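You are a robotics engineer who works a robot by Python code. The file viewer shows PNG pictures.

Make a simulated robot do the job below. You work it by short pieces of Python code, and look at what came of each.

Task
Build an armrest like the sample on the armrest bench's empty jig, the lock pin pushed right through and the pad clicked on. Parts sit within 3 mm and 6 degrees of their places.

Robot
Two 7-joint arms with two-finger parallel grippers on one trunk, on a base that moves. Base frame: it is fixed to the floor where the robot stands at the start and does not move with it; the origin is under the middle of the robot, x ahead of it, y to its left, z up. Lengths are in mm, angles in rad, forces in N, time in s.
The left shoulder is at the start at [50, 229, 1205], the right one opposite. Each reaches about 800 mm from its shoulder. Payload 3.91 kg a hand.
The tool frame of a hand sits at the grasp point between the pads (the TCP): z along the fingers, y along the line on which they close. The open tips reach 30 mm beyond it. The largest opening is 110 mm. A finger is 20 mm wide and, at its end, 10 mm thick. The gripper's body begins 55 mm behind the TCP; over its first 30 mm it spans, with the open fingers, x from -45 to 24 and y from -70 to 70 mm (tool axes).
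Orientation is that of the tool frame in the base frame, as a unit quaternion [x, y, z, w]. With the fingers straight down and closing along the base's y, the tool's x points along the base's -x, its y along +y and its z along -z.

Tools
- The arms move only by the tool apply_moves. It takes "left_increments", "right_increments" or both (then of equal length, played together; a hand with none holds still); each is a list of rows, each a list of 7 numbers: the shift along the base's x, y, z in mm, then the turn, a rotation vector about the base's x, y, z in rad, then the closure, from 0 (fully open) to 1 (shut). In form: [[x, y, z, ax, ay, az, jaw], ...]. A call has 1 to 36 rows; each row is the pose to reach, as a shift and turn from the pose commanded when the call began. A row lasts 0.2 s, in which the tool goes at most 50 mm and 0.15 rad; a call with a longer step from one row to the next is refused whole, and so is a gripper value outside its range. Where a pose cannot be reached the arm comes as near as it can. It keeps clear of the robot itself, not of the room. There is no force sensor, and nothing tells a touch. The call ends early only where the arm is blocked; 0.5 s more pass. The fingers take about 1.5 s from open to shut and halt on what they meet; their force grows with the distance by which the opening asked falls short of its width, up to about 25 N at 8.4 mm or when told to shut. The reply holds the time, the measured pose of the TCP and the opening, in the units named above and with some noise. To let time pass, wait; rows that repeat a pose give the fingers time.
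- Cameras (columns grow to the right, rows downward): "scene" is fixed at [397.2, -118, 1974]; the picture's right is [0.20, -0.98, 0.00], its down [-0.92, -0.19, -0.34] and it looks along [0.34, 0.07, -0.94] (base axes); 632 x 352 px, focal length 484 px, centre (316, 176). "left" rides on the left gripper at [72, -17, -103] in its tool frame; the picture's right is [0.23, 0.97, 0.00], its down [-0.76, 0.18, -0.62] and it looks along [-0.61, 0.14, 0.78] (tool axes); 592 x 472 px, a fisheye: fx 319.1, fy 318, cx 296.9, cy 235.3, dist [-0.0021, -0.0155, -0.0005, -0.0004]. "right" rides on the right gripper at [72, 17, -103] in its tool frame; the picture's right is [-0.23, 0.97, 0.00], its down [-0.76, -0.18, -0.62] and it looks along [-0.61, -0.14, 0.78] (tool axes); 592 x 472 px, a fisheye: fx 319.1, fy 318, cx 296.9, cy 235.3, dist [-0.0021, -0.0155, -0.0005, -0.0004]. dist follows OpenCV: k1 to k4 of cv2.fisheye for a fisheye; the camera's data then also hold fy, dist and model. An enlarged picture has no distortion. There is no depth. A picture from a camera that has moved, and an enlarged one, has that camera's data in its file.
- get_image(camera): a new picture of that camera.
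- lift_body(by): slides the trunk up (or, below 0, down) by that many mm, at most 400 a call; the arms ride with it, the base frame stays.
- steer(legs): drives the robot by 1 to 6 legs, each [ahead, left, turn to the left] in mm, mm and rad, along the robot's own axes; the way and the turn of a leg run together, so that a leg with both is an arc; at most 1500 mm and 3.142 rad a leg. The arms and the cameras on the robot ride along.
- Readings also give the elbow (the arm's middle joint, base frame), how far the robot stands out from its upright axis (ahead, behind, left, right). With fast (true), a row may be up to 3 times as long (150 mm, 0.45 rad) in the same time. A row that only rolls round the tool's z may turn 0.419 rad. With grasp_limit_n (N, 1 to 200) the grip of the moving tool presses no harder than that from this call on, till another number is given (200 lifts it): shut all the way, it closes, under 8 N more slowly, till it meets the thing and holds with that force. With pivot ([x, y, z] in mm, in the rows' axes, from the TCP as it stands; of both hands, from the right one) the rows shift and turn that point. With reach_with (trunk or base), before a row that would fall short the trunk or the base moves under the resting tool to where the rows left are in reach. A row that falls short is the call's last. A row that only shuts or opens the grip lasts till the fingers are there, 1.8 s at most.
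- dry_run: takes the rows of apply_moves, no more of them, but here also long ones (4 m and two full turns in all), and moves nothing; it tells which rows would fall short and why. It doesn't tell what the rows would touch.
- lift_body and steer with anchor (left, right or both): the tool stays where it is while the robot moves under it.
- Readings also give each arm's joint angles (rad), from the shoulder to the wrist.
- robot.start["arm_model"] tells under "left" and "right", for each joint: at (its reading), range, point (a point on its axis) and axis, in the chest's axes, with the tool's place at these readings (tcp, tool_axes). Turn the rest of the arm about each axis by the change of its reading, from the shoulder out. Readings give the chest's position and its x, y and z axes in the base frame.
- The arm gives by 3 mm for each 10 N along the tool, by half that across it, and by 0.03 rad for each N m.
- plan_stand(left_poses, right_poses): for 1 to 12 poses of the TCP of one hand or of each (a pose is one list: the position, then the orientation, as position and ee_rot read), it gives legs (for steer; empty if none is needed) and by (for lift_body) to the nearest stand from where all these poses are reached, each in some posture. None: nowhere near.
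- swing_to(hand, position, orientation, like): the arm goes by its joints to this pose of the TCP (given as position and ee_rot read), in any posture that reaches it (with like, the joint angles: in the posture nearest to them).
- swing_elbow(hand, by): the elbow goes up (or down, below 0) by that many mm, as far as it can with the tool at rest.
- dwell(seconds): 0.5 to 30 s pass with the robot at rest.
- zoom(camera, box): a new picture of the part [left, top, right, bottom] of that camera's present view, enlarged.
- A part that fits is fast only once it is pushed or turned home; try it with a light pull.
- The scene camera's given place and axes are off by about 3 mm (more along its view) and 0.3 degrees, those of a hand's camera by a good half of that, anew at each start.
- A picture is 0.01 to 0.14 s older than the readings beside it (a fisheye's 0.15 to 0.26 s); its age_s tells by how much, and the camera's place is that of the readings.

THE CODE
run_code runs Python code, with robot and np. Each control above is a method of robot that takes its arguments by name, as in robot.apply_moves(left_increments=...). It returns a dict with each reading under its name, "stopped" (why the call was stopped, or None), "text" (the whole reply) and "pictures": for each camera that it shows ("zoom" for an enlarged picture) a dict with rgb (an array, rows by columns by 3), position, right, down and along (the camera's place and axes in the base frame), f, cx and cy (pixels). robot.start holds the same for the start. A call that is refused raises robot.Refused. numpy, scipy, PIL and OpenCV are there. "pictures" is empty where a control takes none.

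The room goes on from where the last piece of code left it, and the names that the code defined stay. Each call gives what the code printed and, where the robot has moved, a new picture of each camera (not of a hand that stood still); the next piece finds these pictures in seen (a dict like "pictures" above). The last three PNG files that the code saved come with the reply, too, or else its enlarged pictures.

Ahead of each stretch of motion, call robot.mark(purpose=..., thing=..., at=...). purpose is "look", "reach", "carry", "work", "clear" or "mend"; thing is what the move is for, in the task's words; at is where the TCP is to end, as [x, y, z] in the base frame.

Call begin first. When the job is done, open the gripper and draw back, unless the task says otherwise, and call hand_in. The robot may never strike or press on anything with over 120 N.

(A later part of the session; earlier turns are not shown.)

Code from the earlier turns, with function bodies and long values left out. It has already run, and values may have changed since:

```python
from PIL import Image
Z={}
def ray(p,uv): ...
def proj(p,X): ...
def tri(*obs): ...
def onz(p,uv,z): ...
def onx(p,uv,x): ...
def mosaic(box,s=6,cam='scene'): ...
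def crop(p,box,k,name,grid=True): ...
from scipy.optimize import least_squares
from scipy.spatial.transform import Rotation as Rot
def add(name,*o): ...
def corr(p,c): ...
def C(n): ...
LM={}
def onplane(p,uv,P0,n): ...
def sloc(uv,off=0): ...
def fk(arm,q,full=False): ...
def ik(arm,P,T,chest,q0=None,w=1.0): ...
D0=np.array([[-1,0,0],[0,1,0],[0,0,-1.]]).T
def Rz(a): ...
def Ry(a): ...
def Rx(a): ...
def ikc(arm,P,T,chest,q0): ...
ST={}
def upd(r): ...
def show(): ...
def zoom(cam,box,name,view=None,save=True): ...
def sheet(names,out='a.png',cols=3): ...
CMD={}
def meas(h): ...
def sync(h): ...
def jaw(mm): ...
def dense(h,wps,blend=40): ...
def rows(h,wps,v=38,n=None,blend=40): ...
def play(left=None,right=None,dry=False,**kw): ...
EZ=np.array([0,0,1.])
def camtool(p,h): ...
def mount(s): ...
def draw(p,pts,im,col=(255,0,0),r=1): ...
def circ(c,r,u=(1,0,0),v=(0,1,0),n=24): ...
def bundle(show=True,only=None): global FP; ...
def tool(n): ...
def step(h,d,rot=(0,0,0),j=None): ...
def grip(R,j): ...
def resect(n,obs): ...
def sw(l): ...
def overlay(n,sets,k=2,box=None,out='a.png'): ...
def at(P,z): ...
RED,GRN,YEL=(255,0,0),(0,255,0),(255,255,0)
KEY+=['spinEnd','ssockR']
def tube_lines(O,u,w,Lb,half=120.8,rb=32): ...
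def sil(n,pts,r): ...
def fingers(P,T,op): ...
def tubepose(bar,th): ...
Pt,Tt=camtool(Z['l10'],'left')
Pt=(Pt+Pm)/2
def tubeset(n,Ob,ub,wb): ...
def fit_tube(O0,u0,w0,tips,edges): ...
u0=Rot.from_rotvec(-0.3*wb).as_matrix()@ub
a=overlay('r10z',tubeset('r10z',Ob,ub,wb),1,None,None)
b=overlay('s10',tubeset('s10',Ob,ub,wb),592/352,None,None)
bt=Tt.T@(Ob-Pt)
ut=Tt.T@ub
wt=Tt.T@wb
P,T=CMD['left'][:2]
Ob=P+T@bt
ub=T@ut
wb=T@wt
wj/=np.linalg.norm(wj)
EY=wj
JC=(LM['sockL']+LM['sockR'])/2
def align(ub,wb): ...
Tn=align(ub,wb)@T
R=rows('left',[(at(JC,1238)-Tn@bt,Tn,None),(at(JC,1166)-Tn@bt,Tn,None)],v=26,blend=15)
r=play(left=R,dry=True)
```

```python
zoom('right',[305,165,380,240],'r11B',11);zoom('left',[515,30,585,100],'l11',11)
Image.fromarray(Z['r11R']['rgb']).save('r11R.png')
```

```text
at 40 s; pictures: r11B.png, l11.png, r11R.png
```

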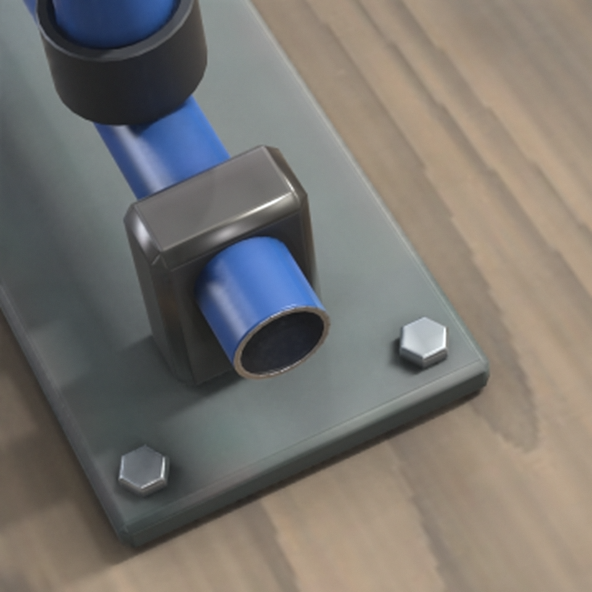

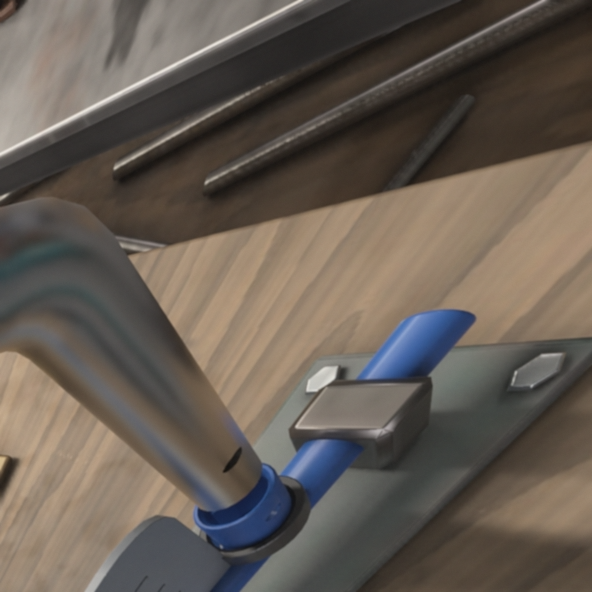

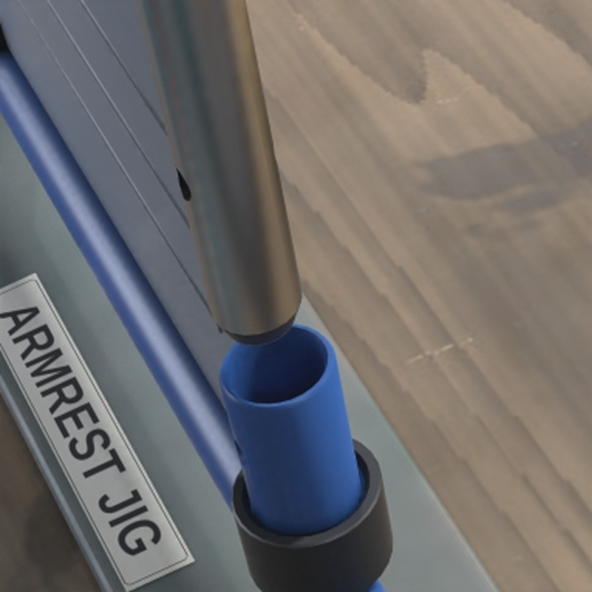

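```python
add('sockR',('r11R',(278.5,364.5)))
add('boltRn',('r11B',(143,468)),('l11',(539,370)))
add('boltRf',('r11B',(424.5,338)),('l11',(323,378)))
add('labFR',('r11R',(194.5,561)))
add('labFL',('r11R',(36,273)))
add('nailNR',('r11L',(58.5,536.5)))
add('boltLn',('r11L',(215,565)))
bundle(only=KEY)
JC=(LM['sockL']+LM['sockR'])/2
P,T=meas('left')
Ob,ub,wb=fit_tube(P+T@bt,T@ut,T@wt,[('r11R',(258,308)),('s11L',(171.5,283)),('s11R',(276,258))][:0]+[('r11R',(258,308),-1),('s11L',(171.5,282.5),1),('s11R',(276,258),-1)],
 [('s11L',(450,158)),('s11L',(440,226)),('s11R',(230,67)),('s11R',(220,131)),('s11L',(160,175)),('s11R',(446,172)),('r11R',(142,2)),('r11R',(244,2)),('r11L',(123,2)),('r11L',(198,2)),('r11L',(217,290))])
print(Ob-JC,np.round(ub,4).tolist(),np.round(wb,4).tolist(),EY)
for s,n in((1,'sockL'),(-1,'sockR')): print(n,Ob+s*120.4*wb+190*ub-LM[n])
S=[(circ(LM['sockL'],12.4)+circ(LM['sockR'],12.4),YEL)]
Image.fromarray(np.hstack([overlay(n,tubeset(n,Ob,ub,wb)+S,2.5,b,None) for n,b in[('r11R',[170,230,370,430]),('r11L',[150,210,350,410]),('s11L',[80,150,280,350]),('s11R',[180,150,380,350])]])).save('a.png')
```

```text
big ssockR smp [ 1.27 -4.36]
cost 73.73794949202222 173 finger [ 9.67 29.53  0.75]
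scene [-1.09  1.02  3.    5.51 -3.45  0.73] [1.39 1.39 1.13 1.28 1.18 0.86]
left [ 0.3   1.1   1.67 -1.15  2.49 -6.44] [0.2  0.39 0.48 1.28 1.11 0.82]
right [ 0.76  0.91 -4.2  -3.56  0.18 -0.46] [0.16 0.38 0.52 0.94 0.88 0.83]
('left', 0) [-0.26  0.47  0.24 -0.23 -1.11 -0.58]
('left', 1) [ 0.1   1.21 -1.07 -0.64  1.18  0.5 ]
('left', 11) [-0.26 -1.01 -0.38  0.52  0.26 -1.  ]
('right', 0) [ 1.15  0.12  0.2  -0.26 -0.57  0.78]
('right', 1) [ 0.32 -0.8  -0.95  1.    1.23 -0.57]
('right', 2) [-0.52  0.02  0.44 -0.4   0.18 -1.72]
('right', 7) [ 1.23  0.45  0.38 -0.07  0.71  0.81]
('right', 11) [-0.43  0.57  0.49 -1.16 -0.5  -0.72]
holeL [589.19 323.23 898.01] [0.57 0.7  0.74]
holeR [578.69  83.   898.04] [0.49 0.46 0.73]
nailNR [532.02  19.83 859.59] [0.48 0.45 0.78]
padFR [850.85 109.81 902.39] [0.68 0.49 0.69]
padNR [812.55 110.18 902.44] [0.64 0.49 0.69]
pinEnd [804.34  58.35 875.26] [0.64 0.47 0.76]
pinTip [855.74  56.36 875.06] [0.68 0.48 0.74]
ringL [ 856.94 -124.24  890.6 ] [0.64 0.5  0.84]
ringR [ 847.36 -365.59  890.53] [0.56 0.63 0.84]
sockL [ 606.45 -113.81  965.61] [0.42 0.38 0.62]
sockR [ 596.32 -354.19  965.58] [0.43 0.48 0.61]
spinEnd [960.07  31.91 946.76] [0.8  0.62 0.78]
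ssockR [994.03  29.59 965.62] [0.88 0.65 0.63]
res [ 0.1  -0.06 -0.04  0.25 -0.05  0.05 -0.41  0.11 -0.11  0.11 -0.75 -0.64 -0.03 -0.53 -0.43 -0.77 -0.98 -0.11 -0.77 -0.36]
[  1.49  -0.68 202.06] [-0.0138, 0.0011, -0.9999] [0.0458, 0.9989, 0.0005] [0.04 1.   0.  ]
sockL [-0.68 -0.38 12.12]
sockR [-1.59 -0.55 12.03]
at 40 s; pictures: a.png
```

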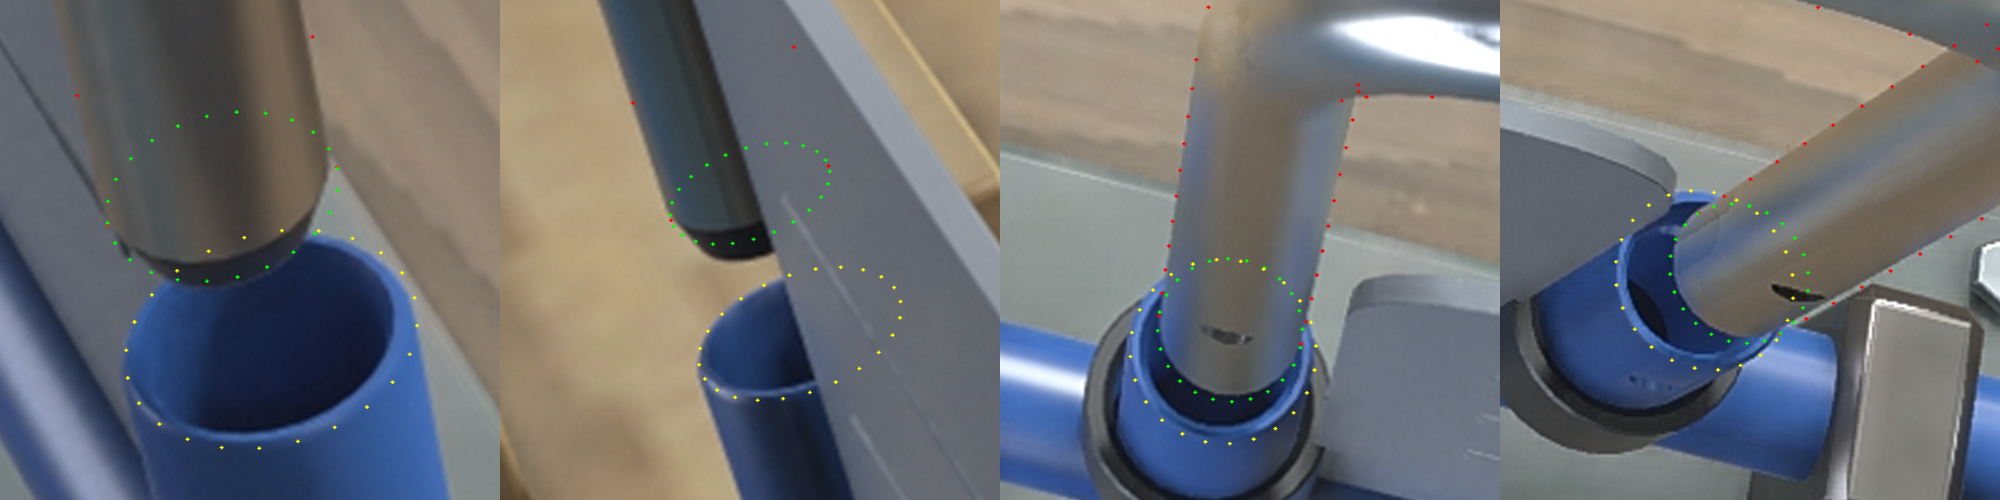

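```python
wj=LM['sockL']-LM['sockR'];wj[2]=0;wj/=np.linalg.norm(wj);EY=wj;EX=np.cross(EY,EZ)
Ra=align(ub,wb);P,T,_=CMD['left'];Obc=P+T@bt
d=at(JC,Ob[2])-Ob;Tn=Ra@T;print(d,Rot.from_matrix(Ra).as_rotvec()*1000)
R=rows('left',[(Obc+d+[0,0,-6]-Tn@bt,Tn,None),(Obc+d+[0,0,-22]-Tn@bt,Tn,None)],n=7,blend=3)
play(left=R)
zoom('right',[280,95,350,175],'r12R',11);zoom('right',[235,35,305,105],'r12L',11);zoom('scene',[310,205,410,261],'s12L')
```

```text
[-1.49  0.68  0.  ] [ -1.1  -13.78   3.74]
left at [ 587.3 -232.8 1152.7] err [ 1.07  0.96 -0.03] mrad [ 0.18  4.82 -0.66] open 18.0 q [ 1.89  0.34 -1.73  2.09 -2.38  1.54  0.2 ] chest [108.3, -249.3, 1206.9]
at 41 s; pictures: scene, left, r12R.png, r12L.png, s12L.png
```

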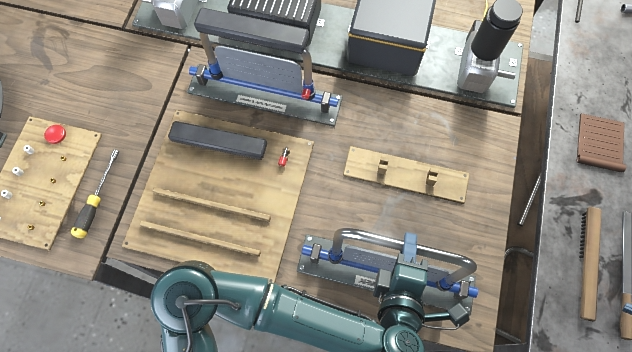

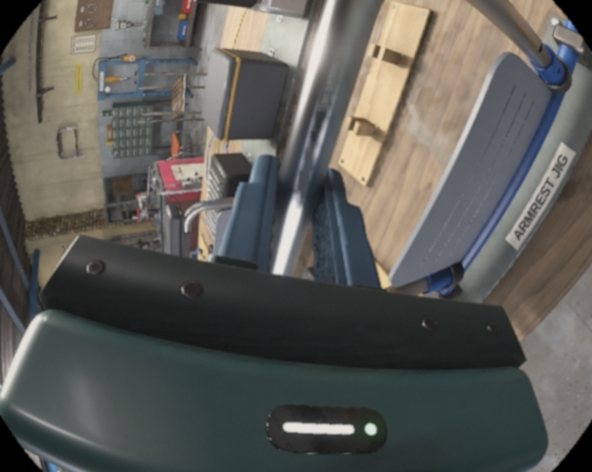

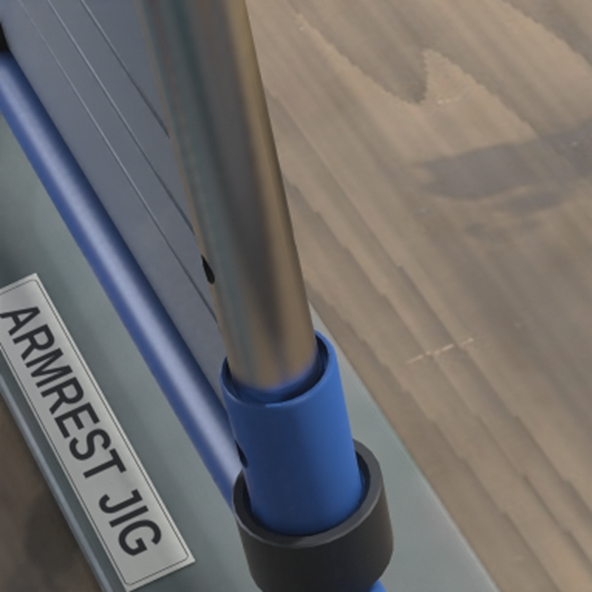

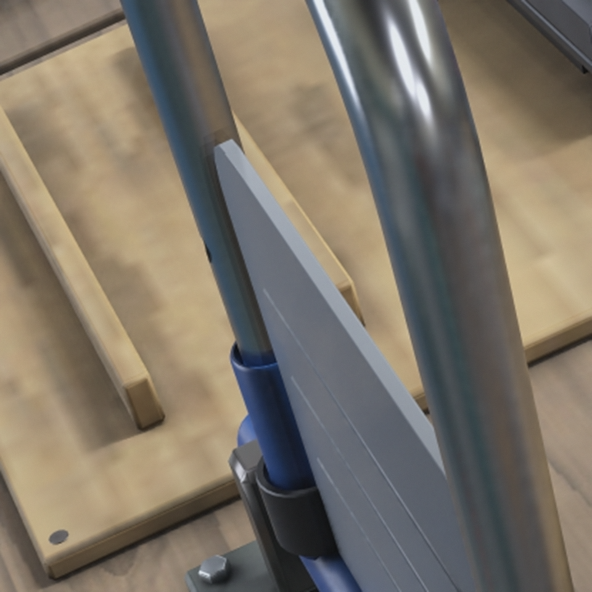

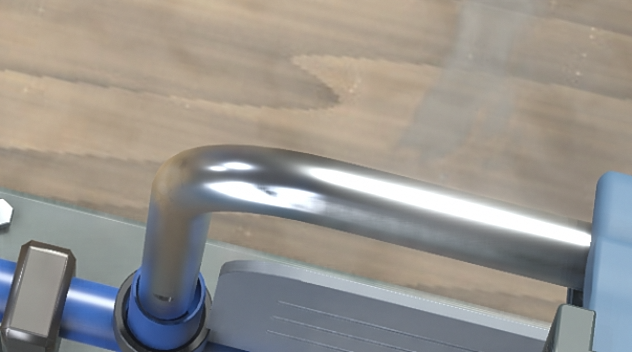

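```python
h1=onplane(C('r12R'),(208.5,269),LM['sockR'],EY);h2=onplane(C('r12R'),(241.5,455),LM['sockR'],EY);print(h1,h2)
dz=h1[2]-h2[2];print(dz)
if 42<dz<50:
    R=rows('left',[step('left',[0,0,-dz-2.5])],n=9)
    play(left=R)
    zoom('right',[280,120,345,190],'r13R',11);zoom('left',[515,20,590,100],'l13',13);zoom('scene',[310,205,490,305],'s13')
```

```text
[ 586.91 -353.79  996.39] [ 583.93 -353.67  945.69]
50.69997926126098
at 41 s; pictures: none, as the robot has not moved
```

```python
R=rows('left',[step('left',[0,0,-52])],n=9)
play(left=R)
zoom('right',[280,120,345,190],'r13R',11);zoom('left',[515,20,590,100],'l13',13);zoom('scene',[310,205,490,305],'s13')
```

```text
left at [ 586.5 -233.5 1106. ] err [0.27 0.26 5.27] mrad [-1.28 -6.56 -1.37] open 18.0 q [ 1.82  0.32 -1.83  2.1  -2.52  1.53  0.29] chest [107.6, -249.5, 1206.5]
at 44 s; pictures: scene, left, r13R.png, l13.png, s13.png
```

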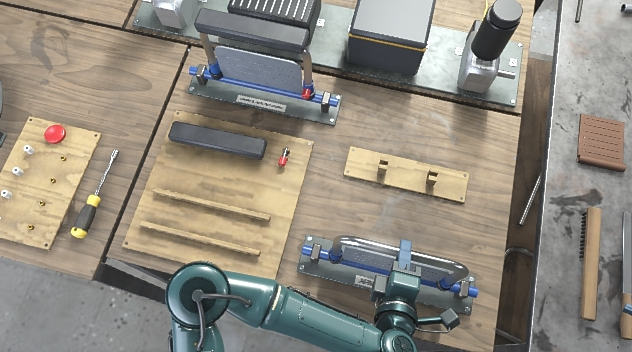

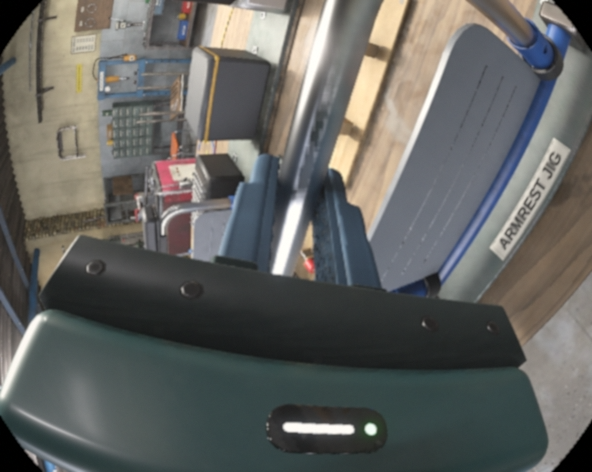

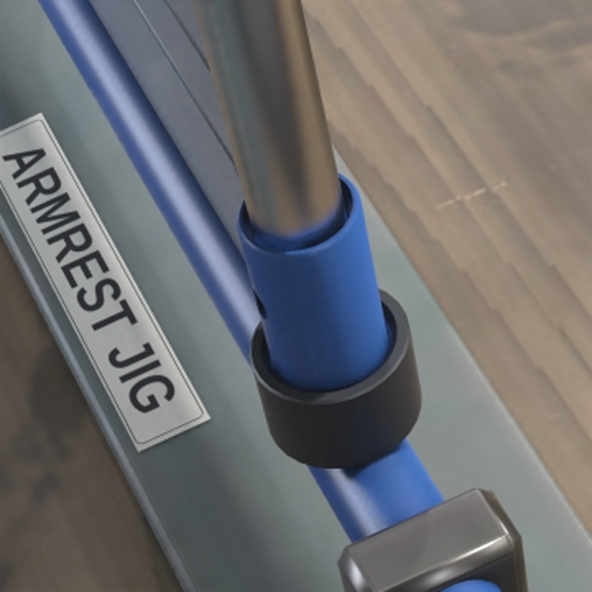

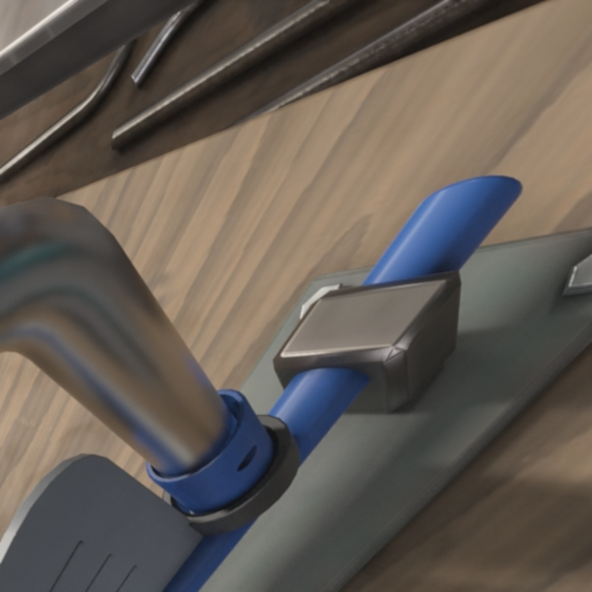

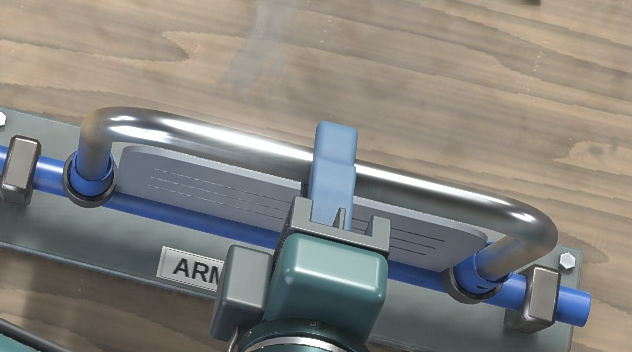

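```python
def box(x,y,z,n=5): return np.stack(np.meshgrid(np.linspace(*x,n),np.linspace(*y,n),np.linspace(*z,n)),-1).reshape(-1,3)
def handpts(op,s=-1):
    return np.vstack([box((-10,10),(op/2,op/2+10),(10,30),3),box((-10,10),(-op/2-10,-op/2),(10,30),3),box((-10,10),(op/2,op/2+17),(-55,10),5),box((-10,10),(-op/2-17,-op/2),(-55,10),5),
      box((-45,24),(-70,70),(-85,-55),9),box((-65,30),(-65,65),(-135,-85),7),box((50,100),(17*s-25,17*s+25),(-135,-85),4),box((-45,45),(-45,45),(-240,-135),6)])
BAR=at(JC,1098.2)
Lt=tube_lines(BAR,-EZ,EY,185,half=120.2,rb=38);TUBE=np.vstack([np.linspace(Lt[i],Lt[i+1],6) for i in range(len(Lt)-1)])
PANEL=np.array([at(JC,z)+EY*s for z in np.linspace(905,1037,20) for s in np.linspace(-104,104,30)])
from scipy.spatial import cKDTree
KT,KP=cKDTree(TUBE),cKDTree(PANEL)
def clearance(h,R):
    P,T,_=CMD[h];o=[]
    for e in R:
        X=P+e[:3]+handpts(110*(1-e[6]),-1 if h=='left' else 1)@(Rot.from_rotvec(e[3:6]).as_matrix()@T).T
        o.append((int(KT.query(X)[0].min()-9),int(KP.query(X)[0].min()-2),int(X[:,2].min())))
    print(o)
al=0.6;pa=LM['pinTip']-LM['pinEnd'];pa[2]=0;pa/=np.linalg.norm(pa);pyaw=np.arctan2(pa[1],pa[0])
TN=Rz(pyaw)@Ry(-al)@D0;HC=LM['pinEnd']+10.2*pa
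GP=HC-6*EZ-30*TN[:,2];print(pyaw,GP)
P,T,_=CMD['left']
R=rows('left',[(P+[0,0,4.5]-55*T[:,2],T,jaw(42)),([590,-130,1205],Rot.from_rotvec(0.3*Rot.from_matrix(TN@T.T).as_rotvec()).as_matrix()@T,jaw(42)),(GP-120*TN[:,2],TN,jaw(42)),(GP-45*TN[:,2],TN,jaw(40))],v=38,blend=[25,70,40])
R[:,6]=np.minimum(R[:,6],jaw(40));R[:3,2]=np.maximum(R[:3,2],4.5+np.array([1,4,9]));print(R[:4])
R=np.vstack([[0,0,4.5,0,0,0,jaw(40)],[0,0,4.5,0,0,0,jaw(40)],R]);print(len(R));clearance('left',R)
r=play(left=R,dry=True)
```

```text
-0.03856076211126186 [797.6   58.61 894.02]
[[ -2.78   0.12   5.5    0.     0.     0.     0.64]
 [-11.11   0.48   8.5    0.     0.     0.     0.64]
 [-25.     1.08  16.24   0.     0.     0.     0.64]
 [-41.33   5.21  30.37   0.01   0.    -0.01   0.64]]
29
[(10, 25, 1064), (10, 25, 1064), (9, 27, 1065), (7, 32, 1068), (13, 46, 1076), (31, 67, 1090), (32, 77, 1102), (31, 84, 1114), (33, 93, 1127), (38, 103, 1139), (42, 108, 1146), (43, 106, 1144), (44, 100, 1134), (46, 94, 1118), (54, 94, 1103), (62, 100, 1087), (67, 103, 1072), (58, 101, 1057), (53, 90, 1041), (56, 86, 1027), (66, 92, 1012), (76, 105, 997), (89, 116, 982), (102, 127, 965), (108, 134, 944), (112, 135, 925), (116, 138, 911), (118, 140, 903), (119, 141, 900)]
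every row is in reach
at 44 s; pictures: scene
```

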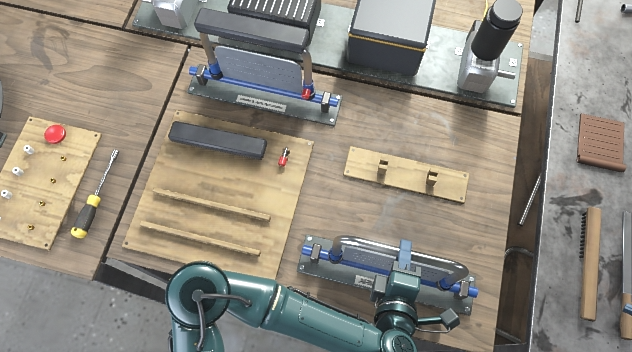

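```python
robot.mark(purpose='clear',thing='armrest tube',at=[540,-231,1135])
play(left=R[:2])
R2=R[2:].copy();R2[:,2]-=4.5;R2[-6:,6]=np.linspace(jaw(40),jaw(34),6)
robot.mark(purpose='reach',thing='lock pin',at=GP.round().tolist())
play(left=R2)
zoom('left',[220,90,370,240],'l14',14);zoom('right',[280,120,345,190],'r14R',11);zoom('scene',[310,205,490,305],'s14')
```

```text
left at [ 589.2 -233.5 1105.6] err [2.97 0.26 0.37] mrad [ 0.04 -1.49 -0.65] open 39.7 q [ 1.82  0.32 -1.83  2.1  -2.51  1.53  0.29] chest [106.2, -248.6, 1205.7]
left at [774.   58.7 933. ] err [ 1.79 -0.89  1.84] mrad [-0.26 -1.11 -1.29] open 33.3 q [ 1.62  0.66 -2.08  1.16 -1.7   0.62 -2.51] chest [107.3, -250.3, 1203.5]
at 50 s; pictures: scene, left, l14.png, r14R.png, s14.png
```

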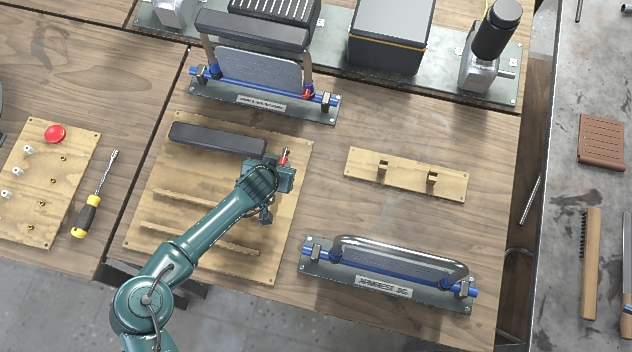

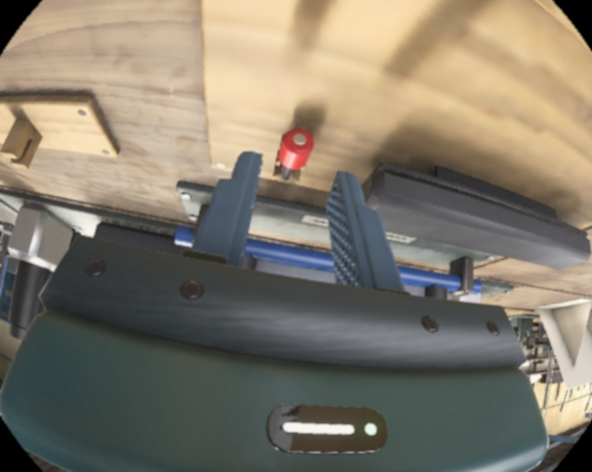

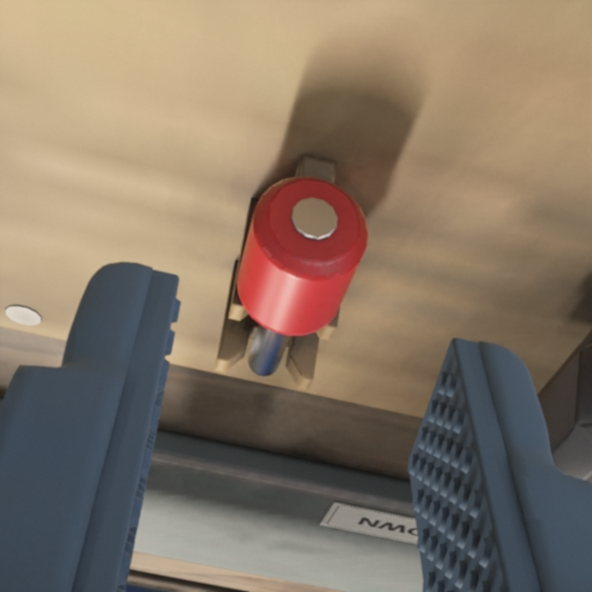

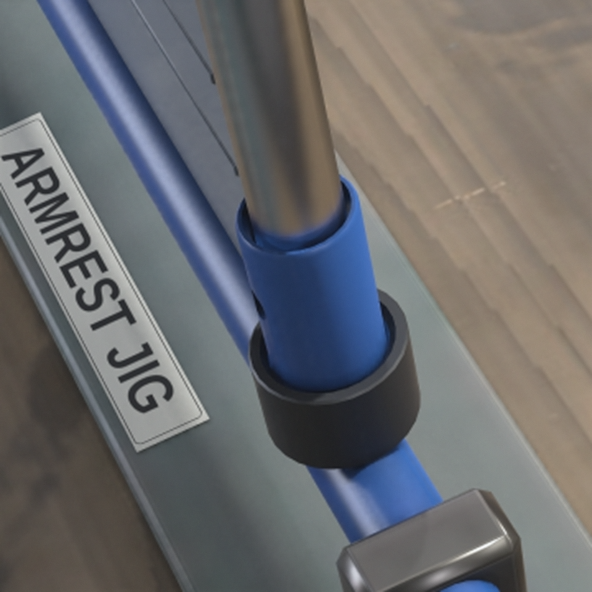

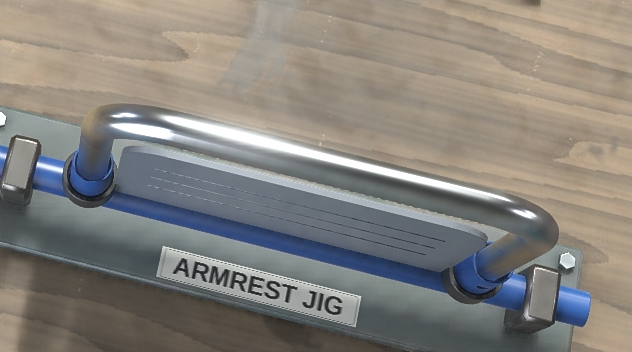

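```python
zoom('left',[355,140,480,265],'l14_pad',14);zoom('left',[480,170,592,282],'l14_pad2',14)
add('pinEnd',('l14',(314.5,218)))
add('nailFR',('l14',(23,315.5)))
add('slabNR',('l14',(333,503.5)))
bundle(only=KEY)
Pt,Tt=tool('l14');print(Pt,CMD['left'][0])
print('pinEnd in tool',Tt.T@(LM['pinEnd']-Pt),'wanted',TN.T@(-10.2*pa+6*EZ)+[0,0,30])
def pinset(E,a):
    v=np.cross(EZ,a);v/=np.linalg.norm(v);k=np.cross(a,v)
    return [(circ(E+a*2.5,8.8,v,k)+circ(E+a*21,8.8,v,k),GRN),(circ(E+a*47,3,v,k,12)+[E,E+a*51.5],YEL)]
a=overlay('l14',pinset(LM['pinEnd'],pa),3,[180,140,420,400],None)
b=overlay('r7_pad',pinset(LM['pinEnd'],pa),4,[300,360,500,555],None)
Image.fromarray(np.hstack([a,b])).save('a.png')
```

```text
big ssockR smp [ 1.29 -4.36]
cost 76.25339916717844 179 finger [ 9.67 29.62  0.73]
scene [-1.08  0.98  2.97  5.4  -3.68  0.59] [1.39 1.39 1.09 1.26 1.17 0.84]
left [ 0.24  1.08  1.81 -0.89  2.8  -6.52] [0.19 0.37 0.46 1.2  1.06 0.81]
right [ 0.75  0.85 -4.07 -3.53  0.29 -0.56] [0.16 0.36 0.5  0.94 0.88 0.81]
('left', 0) [-0.09  0.4   0.14 -0.09 -0.97 -0.63]
('left', 1) [ 0.37  1.17 -1.01 -0.63  1.17  0.57]
('left', 11) [-0.23 -0.82 -0.29  0.4   0.21 -0.85]
('left', 14) [-1.16  0.38  0.17 -0.12 -0.15 -0.41]
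('right', 0) [ 1.21 -0.    0.15 -0.08 -0.49  0.65]
('right', 1) [ 0.42 -0.93 -0.93  1.1   1.34 -0.55]
('right', 2) [-0.51 -0.2   0.44 -0.18  0.2  -1.76]
('right', 7) [ 1.17  0.51  0.47 -0.27  0.66  0.87]
('right', 11) [-0.42  0.69  0.5  -1.41 -0.51 -0.76]
holeL [589.06 323.62 897.59] [0.55 0.65 0.69]
holeR [578.6   83.26 897.63] [0.47 0.43 0.68]
nailNR [531.95  20.1  859.01] [0.46 0.43 0.69]
padFR [850.86 110.15 901.96] [0.64 0.46 0.64]
padNR [812.55 110.5  902.01] [0.6  0.46 0.64]
pinEnd [804.33  58.75 874.78] [0.61 0.43 0.66]
pinTip [855.76  56.68 874.61] [0.64 0.45 0.69]
ringL [ 857.   -124.    890.16] [0.6  0.47 0.79]
ringR [ 847.45 -365.46  890.09] [0.54 0.61 0.79]
sockL [ 606.41 -113.64  965.24] [0.41 0.36 0.57]
sockR [ 596.33 -354.08  965.2 ] [0.42 0.47 0.57]
spinEnd [960.14  32.22 946.37] [0.76 0.59 0.74]
ssockR [994.1   29.89 965.24] [0.83 0.62 0.59]
[773.69  60.02 932.34] [772.21  59.59 931.16]
pinEnd in tool [ 7.3   0.14 64.81] wanted [ 5.03  0.   19.29]
at 50 s; pictures: l14_pad.png, l14_pad2.png, a.png
```

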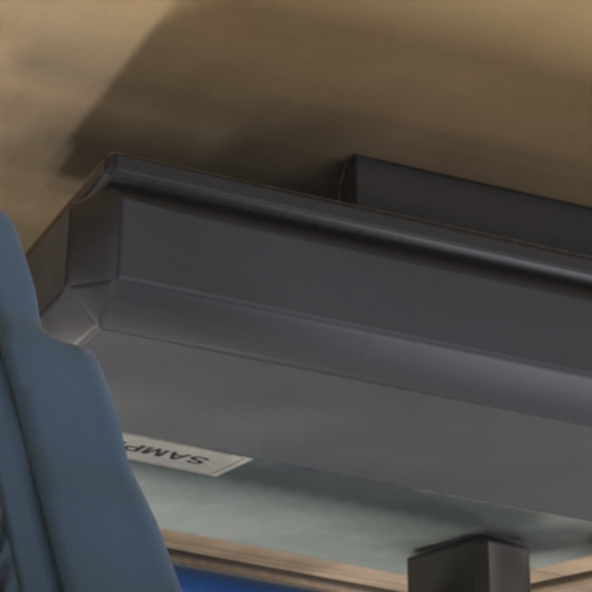

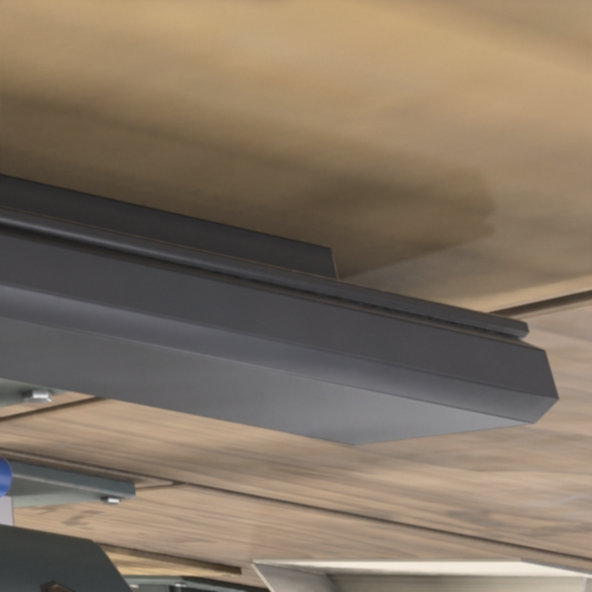

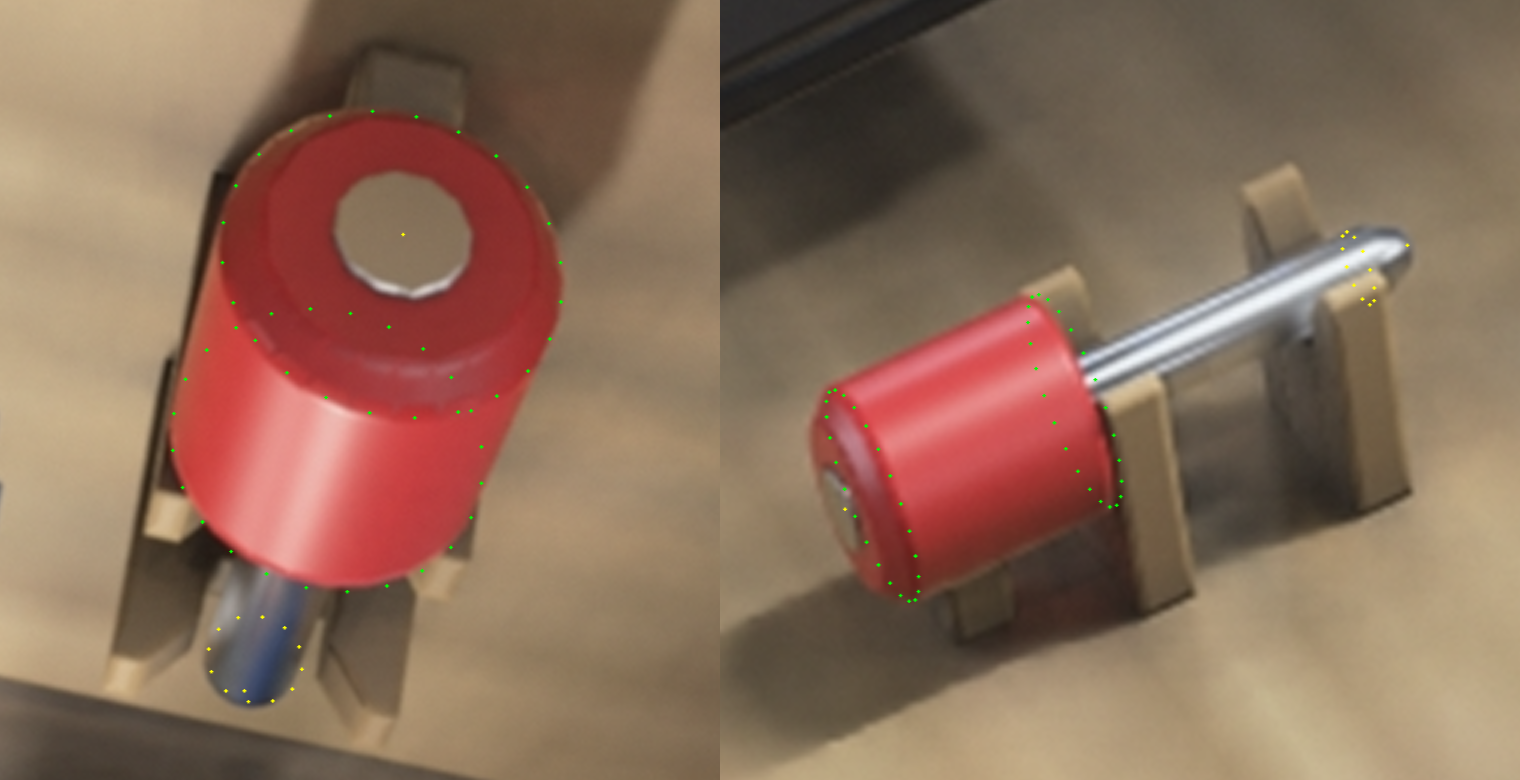

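```python
d=Tt@(Tt.T@(LM['pinEnd']-Pt)-np.array([5.2,0,19.5]));print(d)
R=grip(rows('left',[step('left',d,j=jaw(27))],n=6),1.0)
play(left=R)
zoom('left',[230,110,370,250],'l15',15);zoom('scene',[255,130,315,185],'s15')
```

```text
[ 23.9   -0.95 -38.54]
left at [796.6  58.5 894.6] err [ 0.49 -0.14  1.98] mrad [-0.26 -1.11 -1.29] open 16.3 q [ 1.49  0.55 -2.03  0.93 -1.6   0.57 -2.66] chest [107.2, -250.3, 1203.5]
at 52 s; pictures: scene, left, l15.png, s15.png
```

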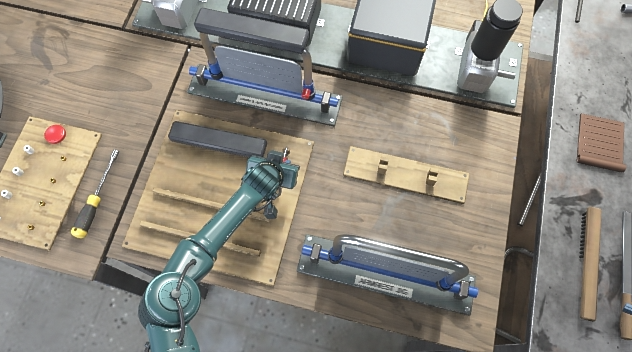

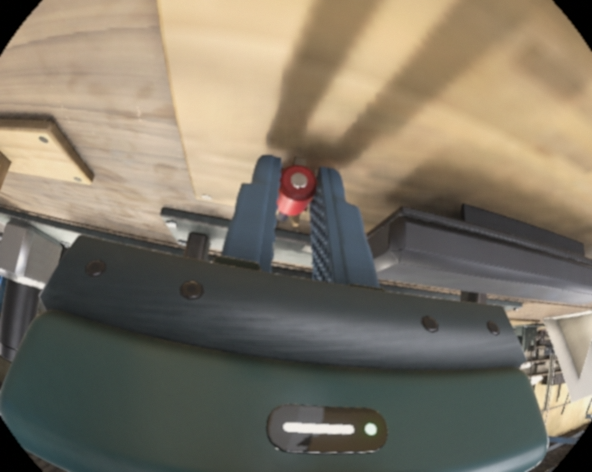

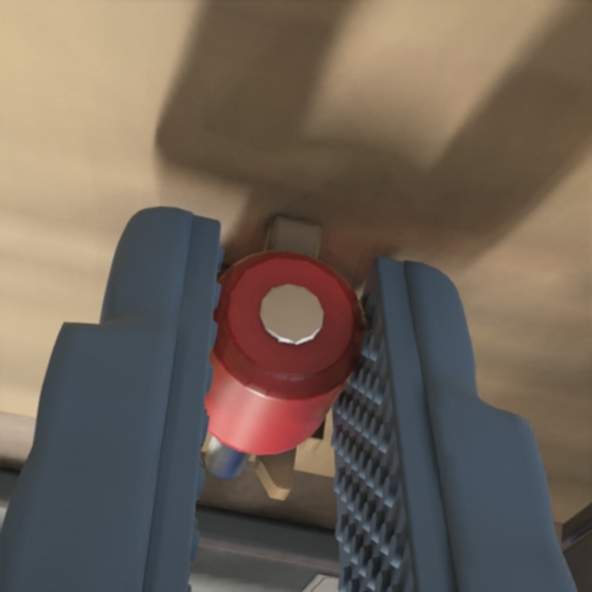

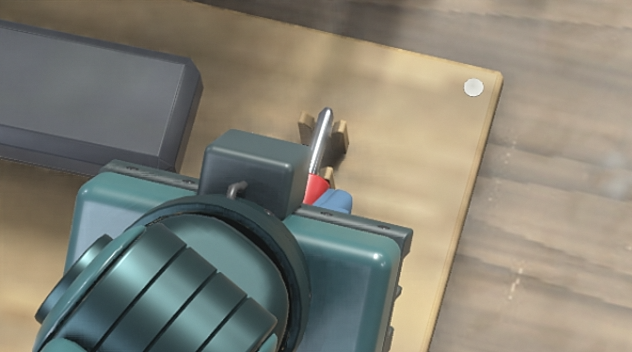

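```python
resect('l15',[('l15','pinEnd',(292,313))])
Pt,Tt=tool('l15');pe=Tt.T@(LM['pinEnd']-Pt);pax=Tt.T@pa;print(pe,pax)
HOLE=at(LM['sockR'],946.3)-12*EX
P,T,_=CMD['left'];off=Pt-P;print(off)
yj=np.arctan2(EX[1],EX[0]);Tn=Rz(yj-pyaw)@T
def pinpose(gap): return HOLE-(gap+51.5)*EX-Tn@pe-off
R=rows('left',[(P+[0,0,60],None,None),([520,10,1000],None,None),(pinpose(28)+[0,0,12],Tn,None),(pinpose(10),Tn,None)],v=40,blend=[40,90,25])
print(len(R));clearance('left',R)
r=play(left=R,dry=True)
if 'every row' in r['text']:
    robot.mark(purpose='carry',thing='lock pin',at=pinpose(-30).round().tolist())
    play(left=R)
    zoom('left',[245,165,335,255],'l16',16);zoom('right',[255,125,335,205],'r16',11);zoom('scene',[410,255,490,315],'s16')
```

```text
resect [ 0.09  0.32  0.05 -0.12  0.03  0.01] 0.40069932761718924
[ 5.25  0.15 20.21] [-0.83  0.    0.56]
[1.14 0.3  1.8 ]
23
[(126, 151, 866), (127, 152, 878), (129, 152, 898), (120, 141, 921), (100, 123, 930), (87, 109, 936), (74, 97, 943), (66, 89, 949), (58, 84, 955), (57, 82, 961), (63, 83, 964), (73, 86, 965), (62, 75, 963), (60, 67, 961), (69, 68, 958), (81, 68, 956), (82, 69, 953), (83, 70, 951), (73, 71, 948), (65, 72, 947), (60, 67, 942), (50, 58, 935), (47, 54, 933)]
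every row is in reach
left at [ 514.3 -349.9  966.9] err [-0.37  1.24  2.76] mrad [-0.95  0.82 -2.19] open 16.3 q [ 1.62 -0.09 -1.86  1.75 -2.17  1.44 -1.23] chest [107.8, -249.1, 1203.0]
at 57 s; pictures: scene, left, l16.png, r16.png, s16.png
```

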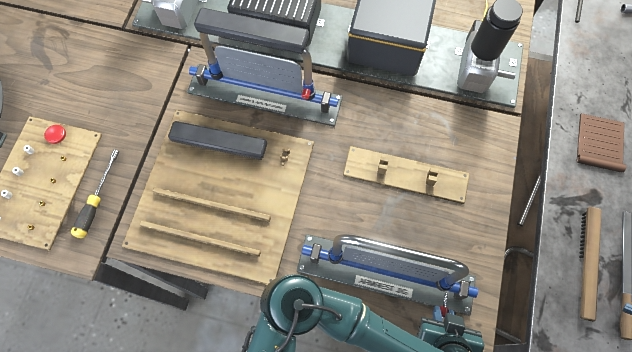

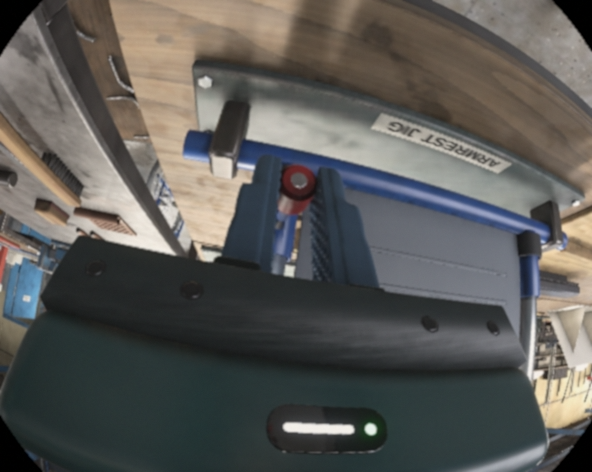

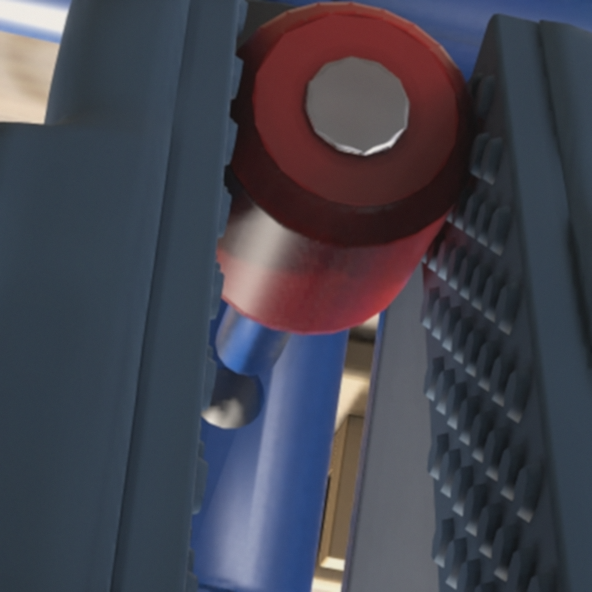

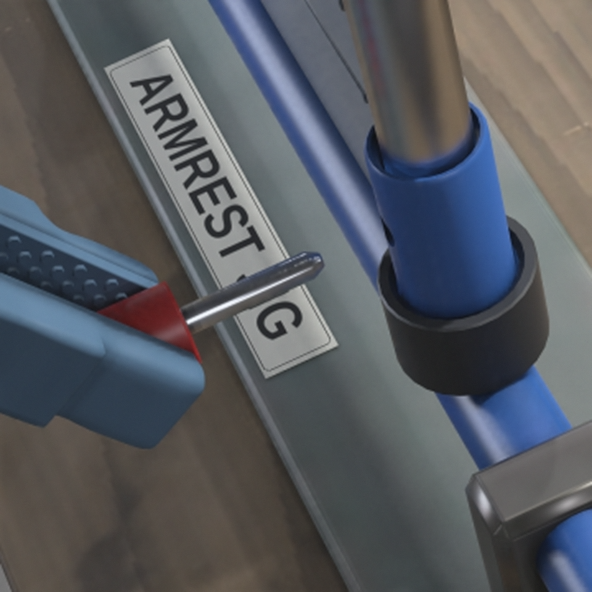

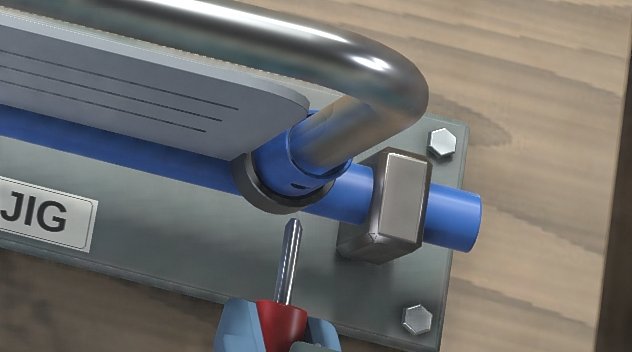

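```python
zoom('left',[262,195,312,245],'l16z',16);zoom('left',[185,55,245,115],'l16b',16);zoom('left',[360,100,520,185],'l16c',16)
print(Z['l16z']['f'])
```

```text
2208.4
at 57 s; pictures: l16z.png, l16b.png, l16c.png
```

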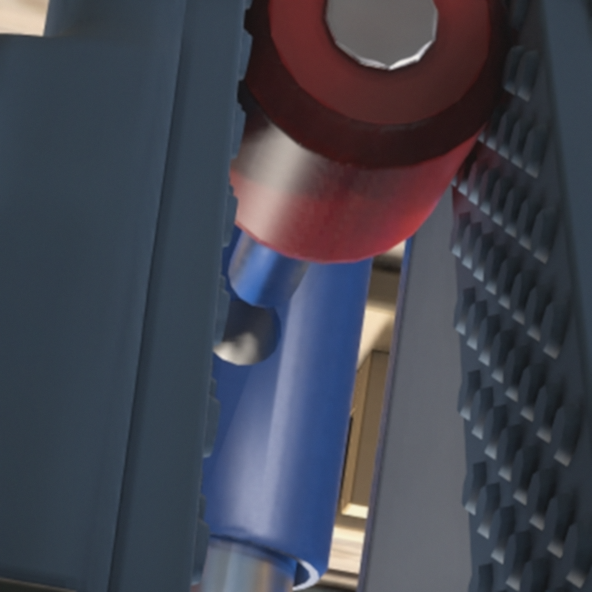

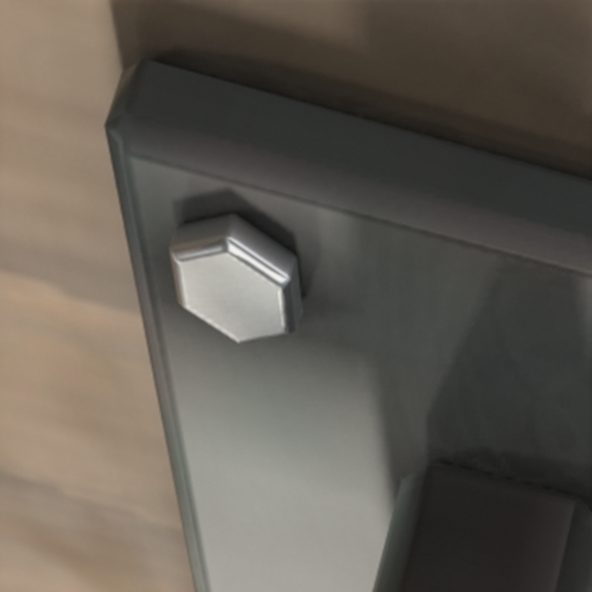

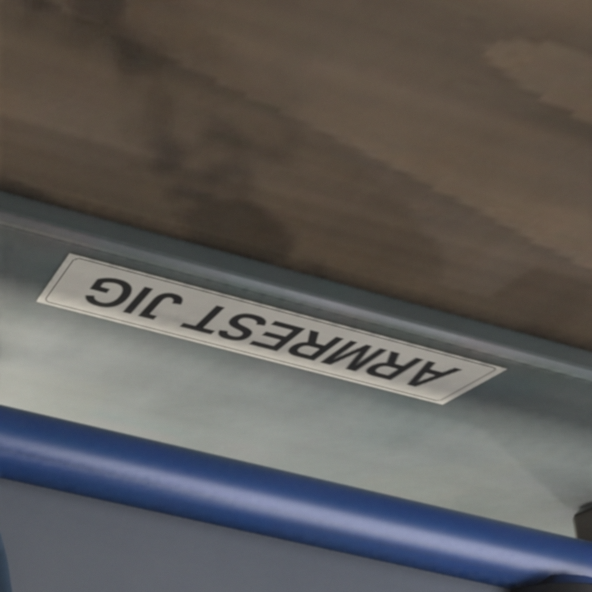

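```python
add('boltRn',('l16b',(232,292)))
add('labNR',('l16c',(70.5,253.5)),('r16',(265.5,378)))
add('labFR',('l16c',(36.5,301)))
add('labFL',('l16c',(442.5,405)))
add('labNL',('l16c',(507,368.5)),('r16',(104,68)))
add('hole',('l16z',(244,330)),('s16',(298,186.5)),('r_jigR',(186.5,391)))
add('tip16',('s16',(295,219)),('r16',(323,261.5)))
KEY+=['hole','tip16']
bundle(only=['sockR','hole','tip16'])
Pt,Tt=tool('l16z')
E=onplane(C('l16'),(357.5,105),Pt+Tt@pe,Tt@pax);print('end',E,Pt+Tt@pe,'axis',Tt@pax,EX,'tip by hand',E+51.5*Tt@pax)
ax=Tt@pax;H=LM['hole']
def pinset(E,a):
    v=np.cross(EZ,a);v/=np.linalg.norm(v);k=np.cross(a,v)
    return [(circ(E+a*2.5,8.8,v,k)+circ(E+a*20.5,8.8,v,k),GRN),(circ(E+a*46,2.7,v,k,12)+[E,E+a*51.5],YEL)]
S=pinset(E,ax)+[(circ(H+.2*EX,3.1,EY,EZ,16),RED)]
Image.fromarray(np.hstack([overlay('l16z',S,4,[180,220,340,400],None),overlay('r16',S,3,[170,150,420,390],None),overlay('s16',S,4,[230,160,360,340],None)])).save('a.png')
```

```text
big labNR r16 [ 7.16 -7.52]
  big labNL r16 [ 6.76 -6.98]
  big tip16 s16 [-0.39 13.15]
  big ssockR smp [ 1.2  -4.42]
cost 160.84177121482685 197 finger [ 9.67 29.51  0.75]
scene [-0.54  1.68  2.61  6.23 -4.1   0.88] [1.35 1.4  1.04 1.27 1.15 0.82]
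left [ 0.17  1.14  1.64 -1.01  3.24 -6.7 ] [0.18 0.37 0.46 1.2  1.01 0.77]
right [ 0.71  0.94 -4.18 -3.39  0.5  -0.39] [0.16 0.36 0.49 0.93 0.88 0.8 ]
('left', 0) [-0.1   0.46  0.13 -0.19 -1.08 -0.3 ]
('left', 1) [ 0.4   1.35 -0.99 -0.78  0.92  0.94]
('left', 11) [-0.39 -0.84  0.    0.29 -0.15 -0.95]
('left', 14) [-1.15  0.51  0.32 -0.12 -0.22 -0.4 ]
('left', 16) [-0.15 -0.32 -2.47  0.44  0.76 -0.97]
('right', 0) [ 1.18  0.11  0.3  -0.13 -0.44  0.67]
('right', 1) [ 0.38 -0.85 -0.8   0.89  1.35 -0.41]
('right', 2) [-0.42 -0.22  0.43 -0.16  0.27 -1.78]
('right', 7) [ 1.24  0.48  0.39 -0.14  0.74  0.77]
('right', 11) [-0.14  0.35  0.89 -1.15 -0.5  -0.62]
hole [ 583.85 -353.04  946.2 ] [0.49 0.39 0.57]
sockR [ 596.53 -354.06  965.3 ] [0.42 0.42 0.53]
tip16 [ 567.96 -353.42  944.92] [0.55 0.46 0.66]
end [ 519.27 -350.86  946.56] [ 519.27 -350.84  946.57] axis [ 1.   -0.04 -0.  ] [ 1.   -0.04  0.  ] tip by hand [ 570.73 -352.77  946.47]
at 57 s; pictures: a.png
```

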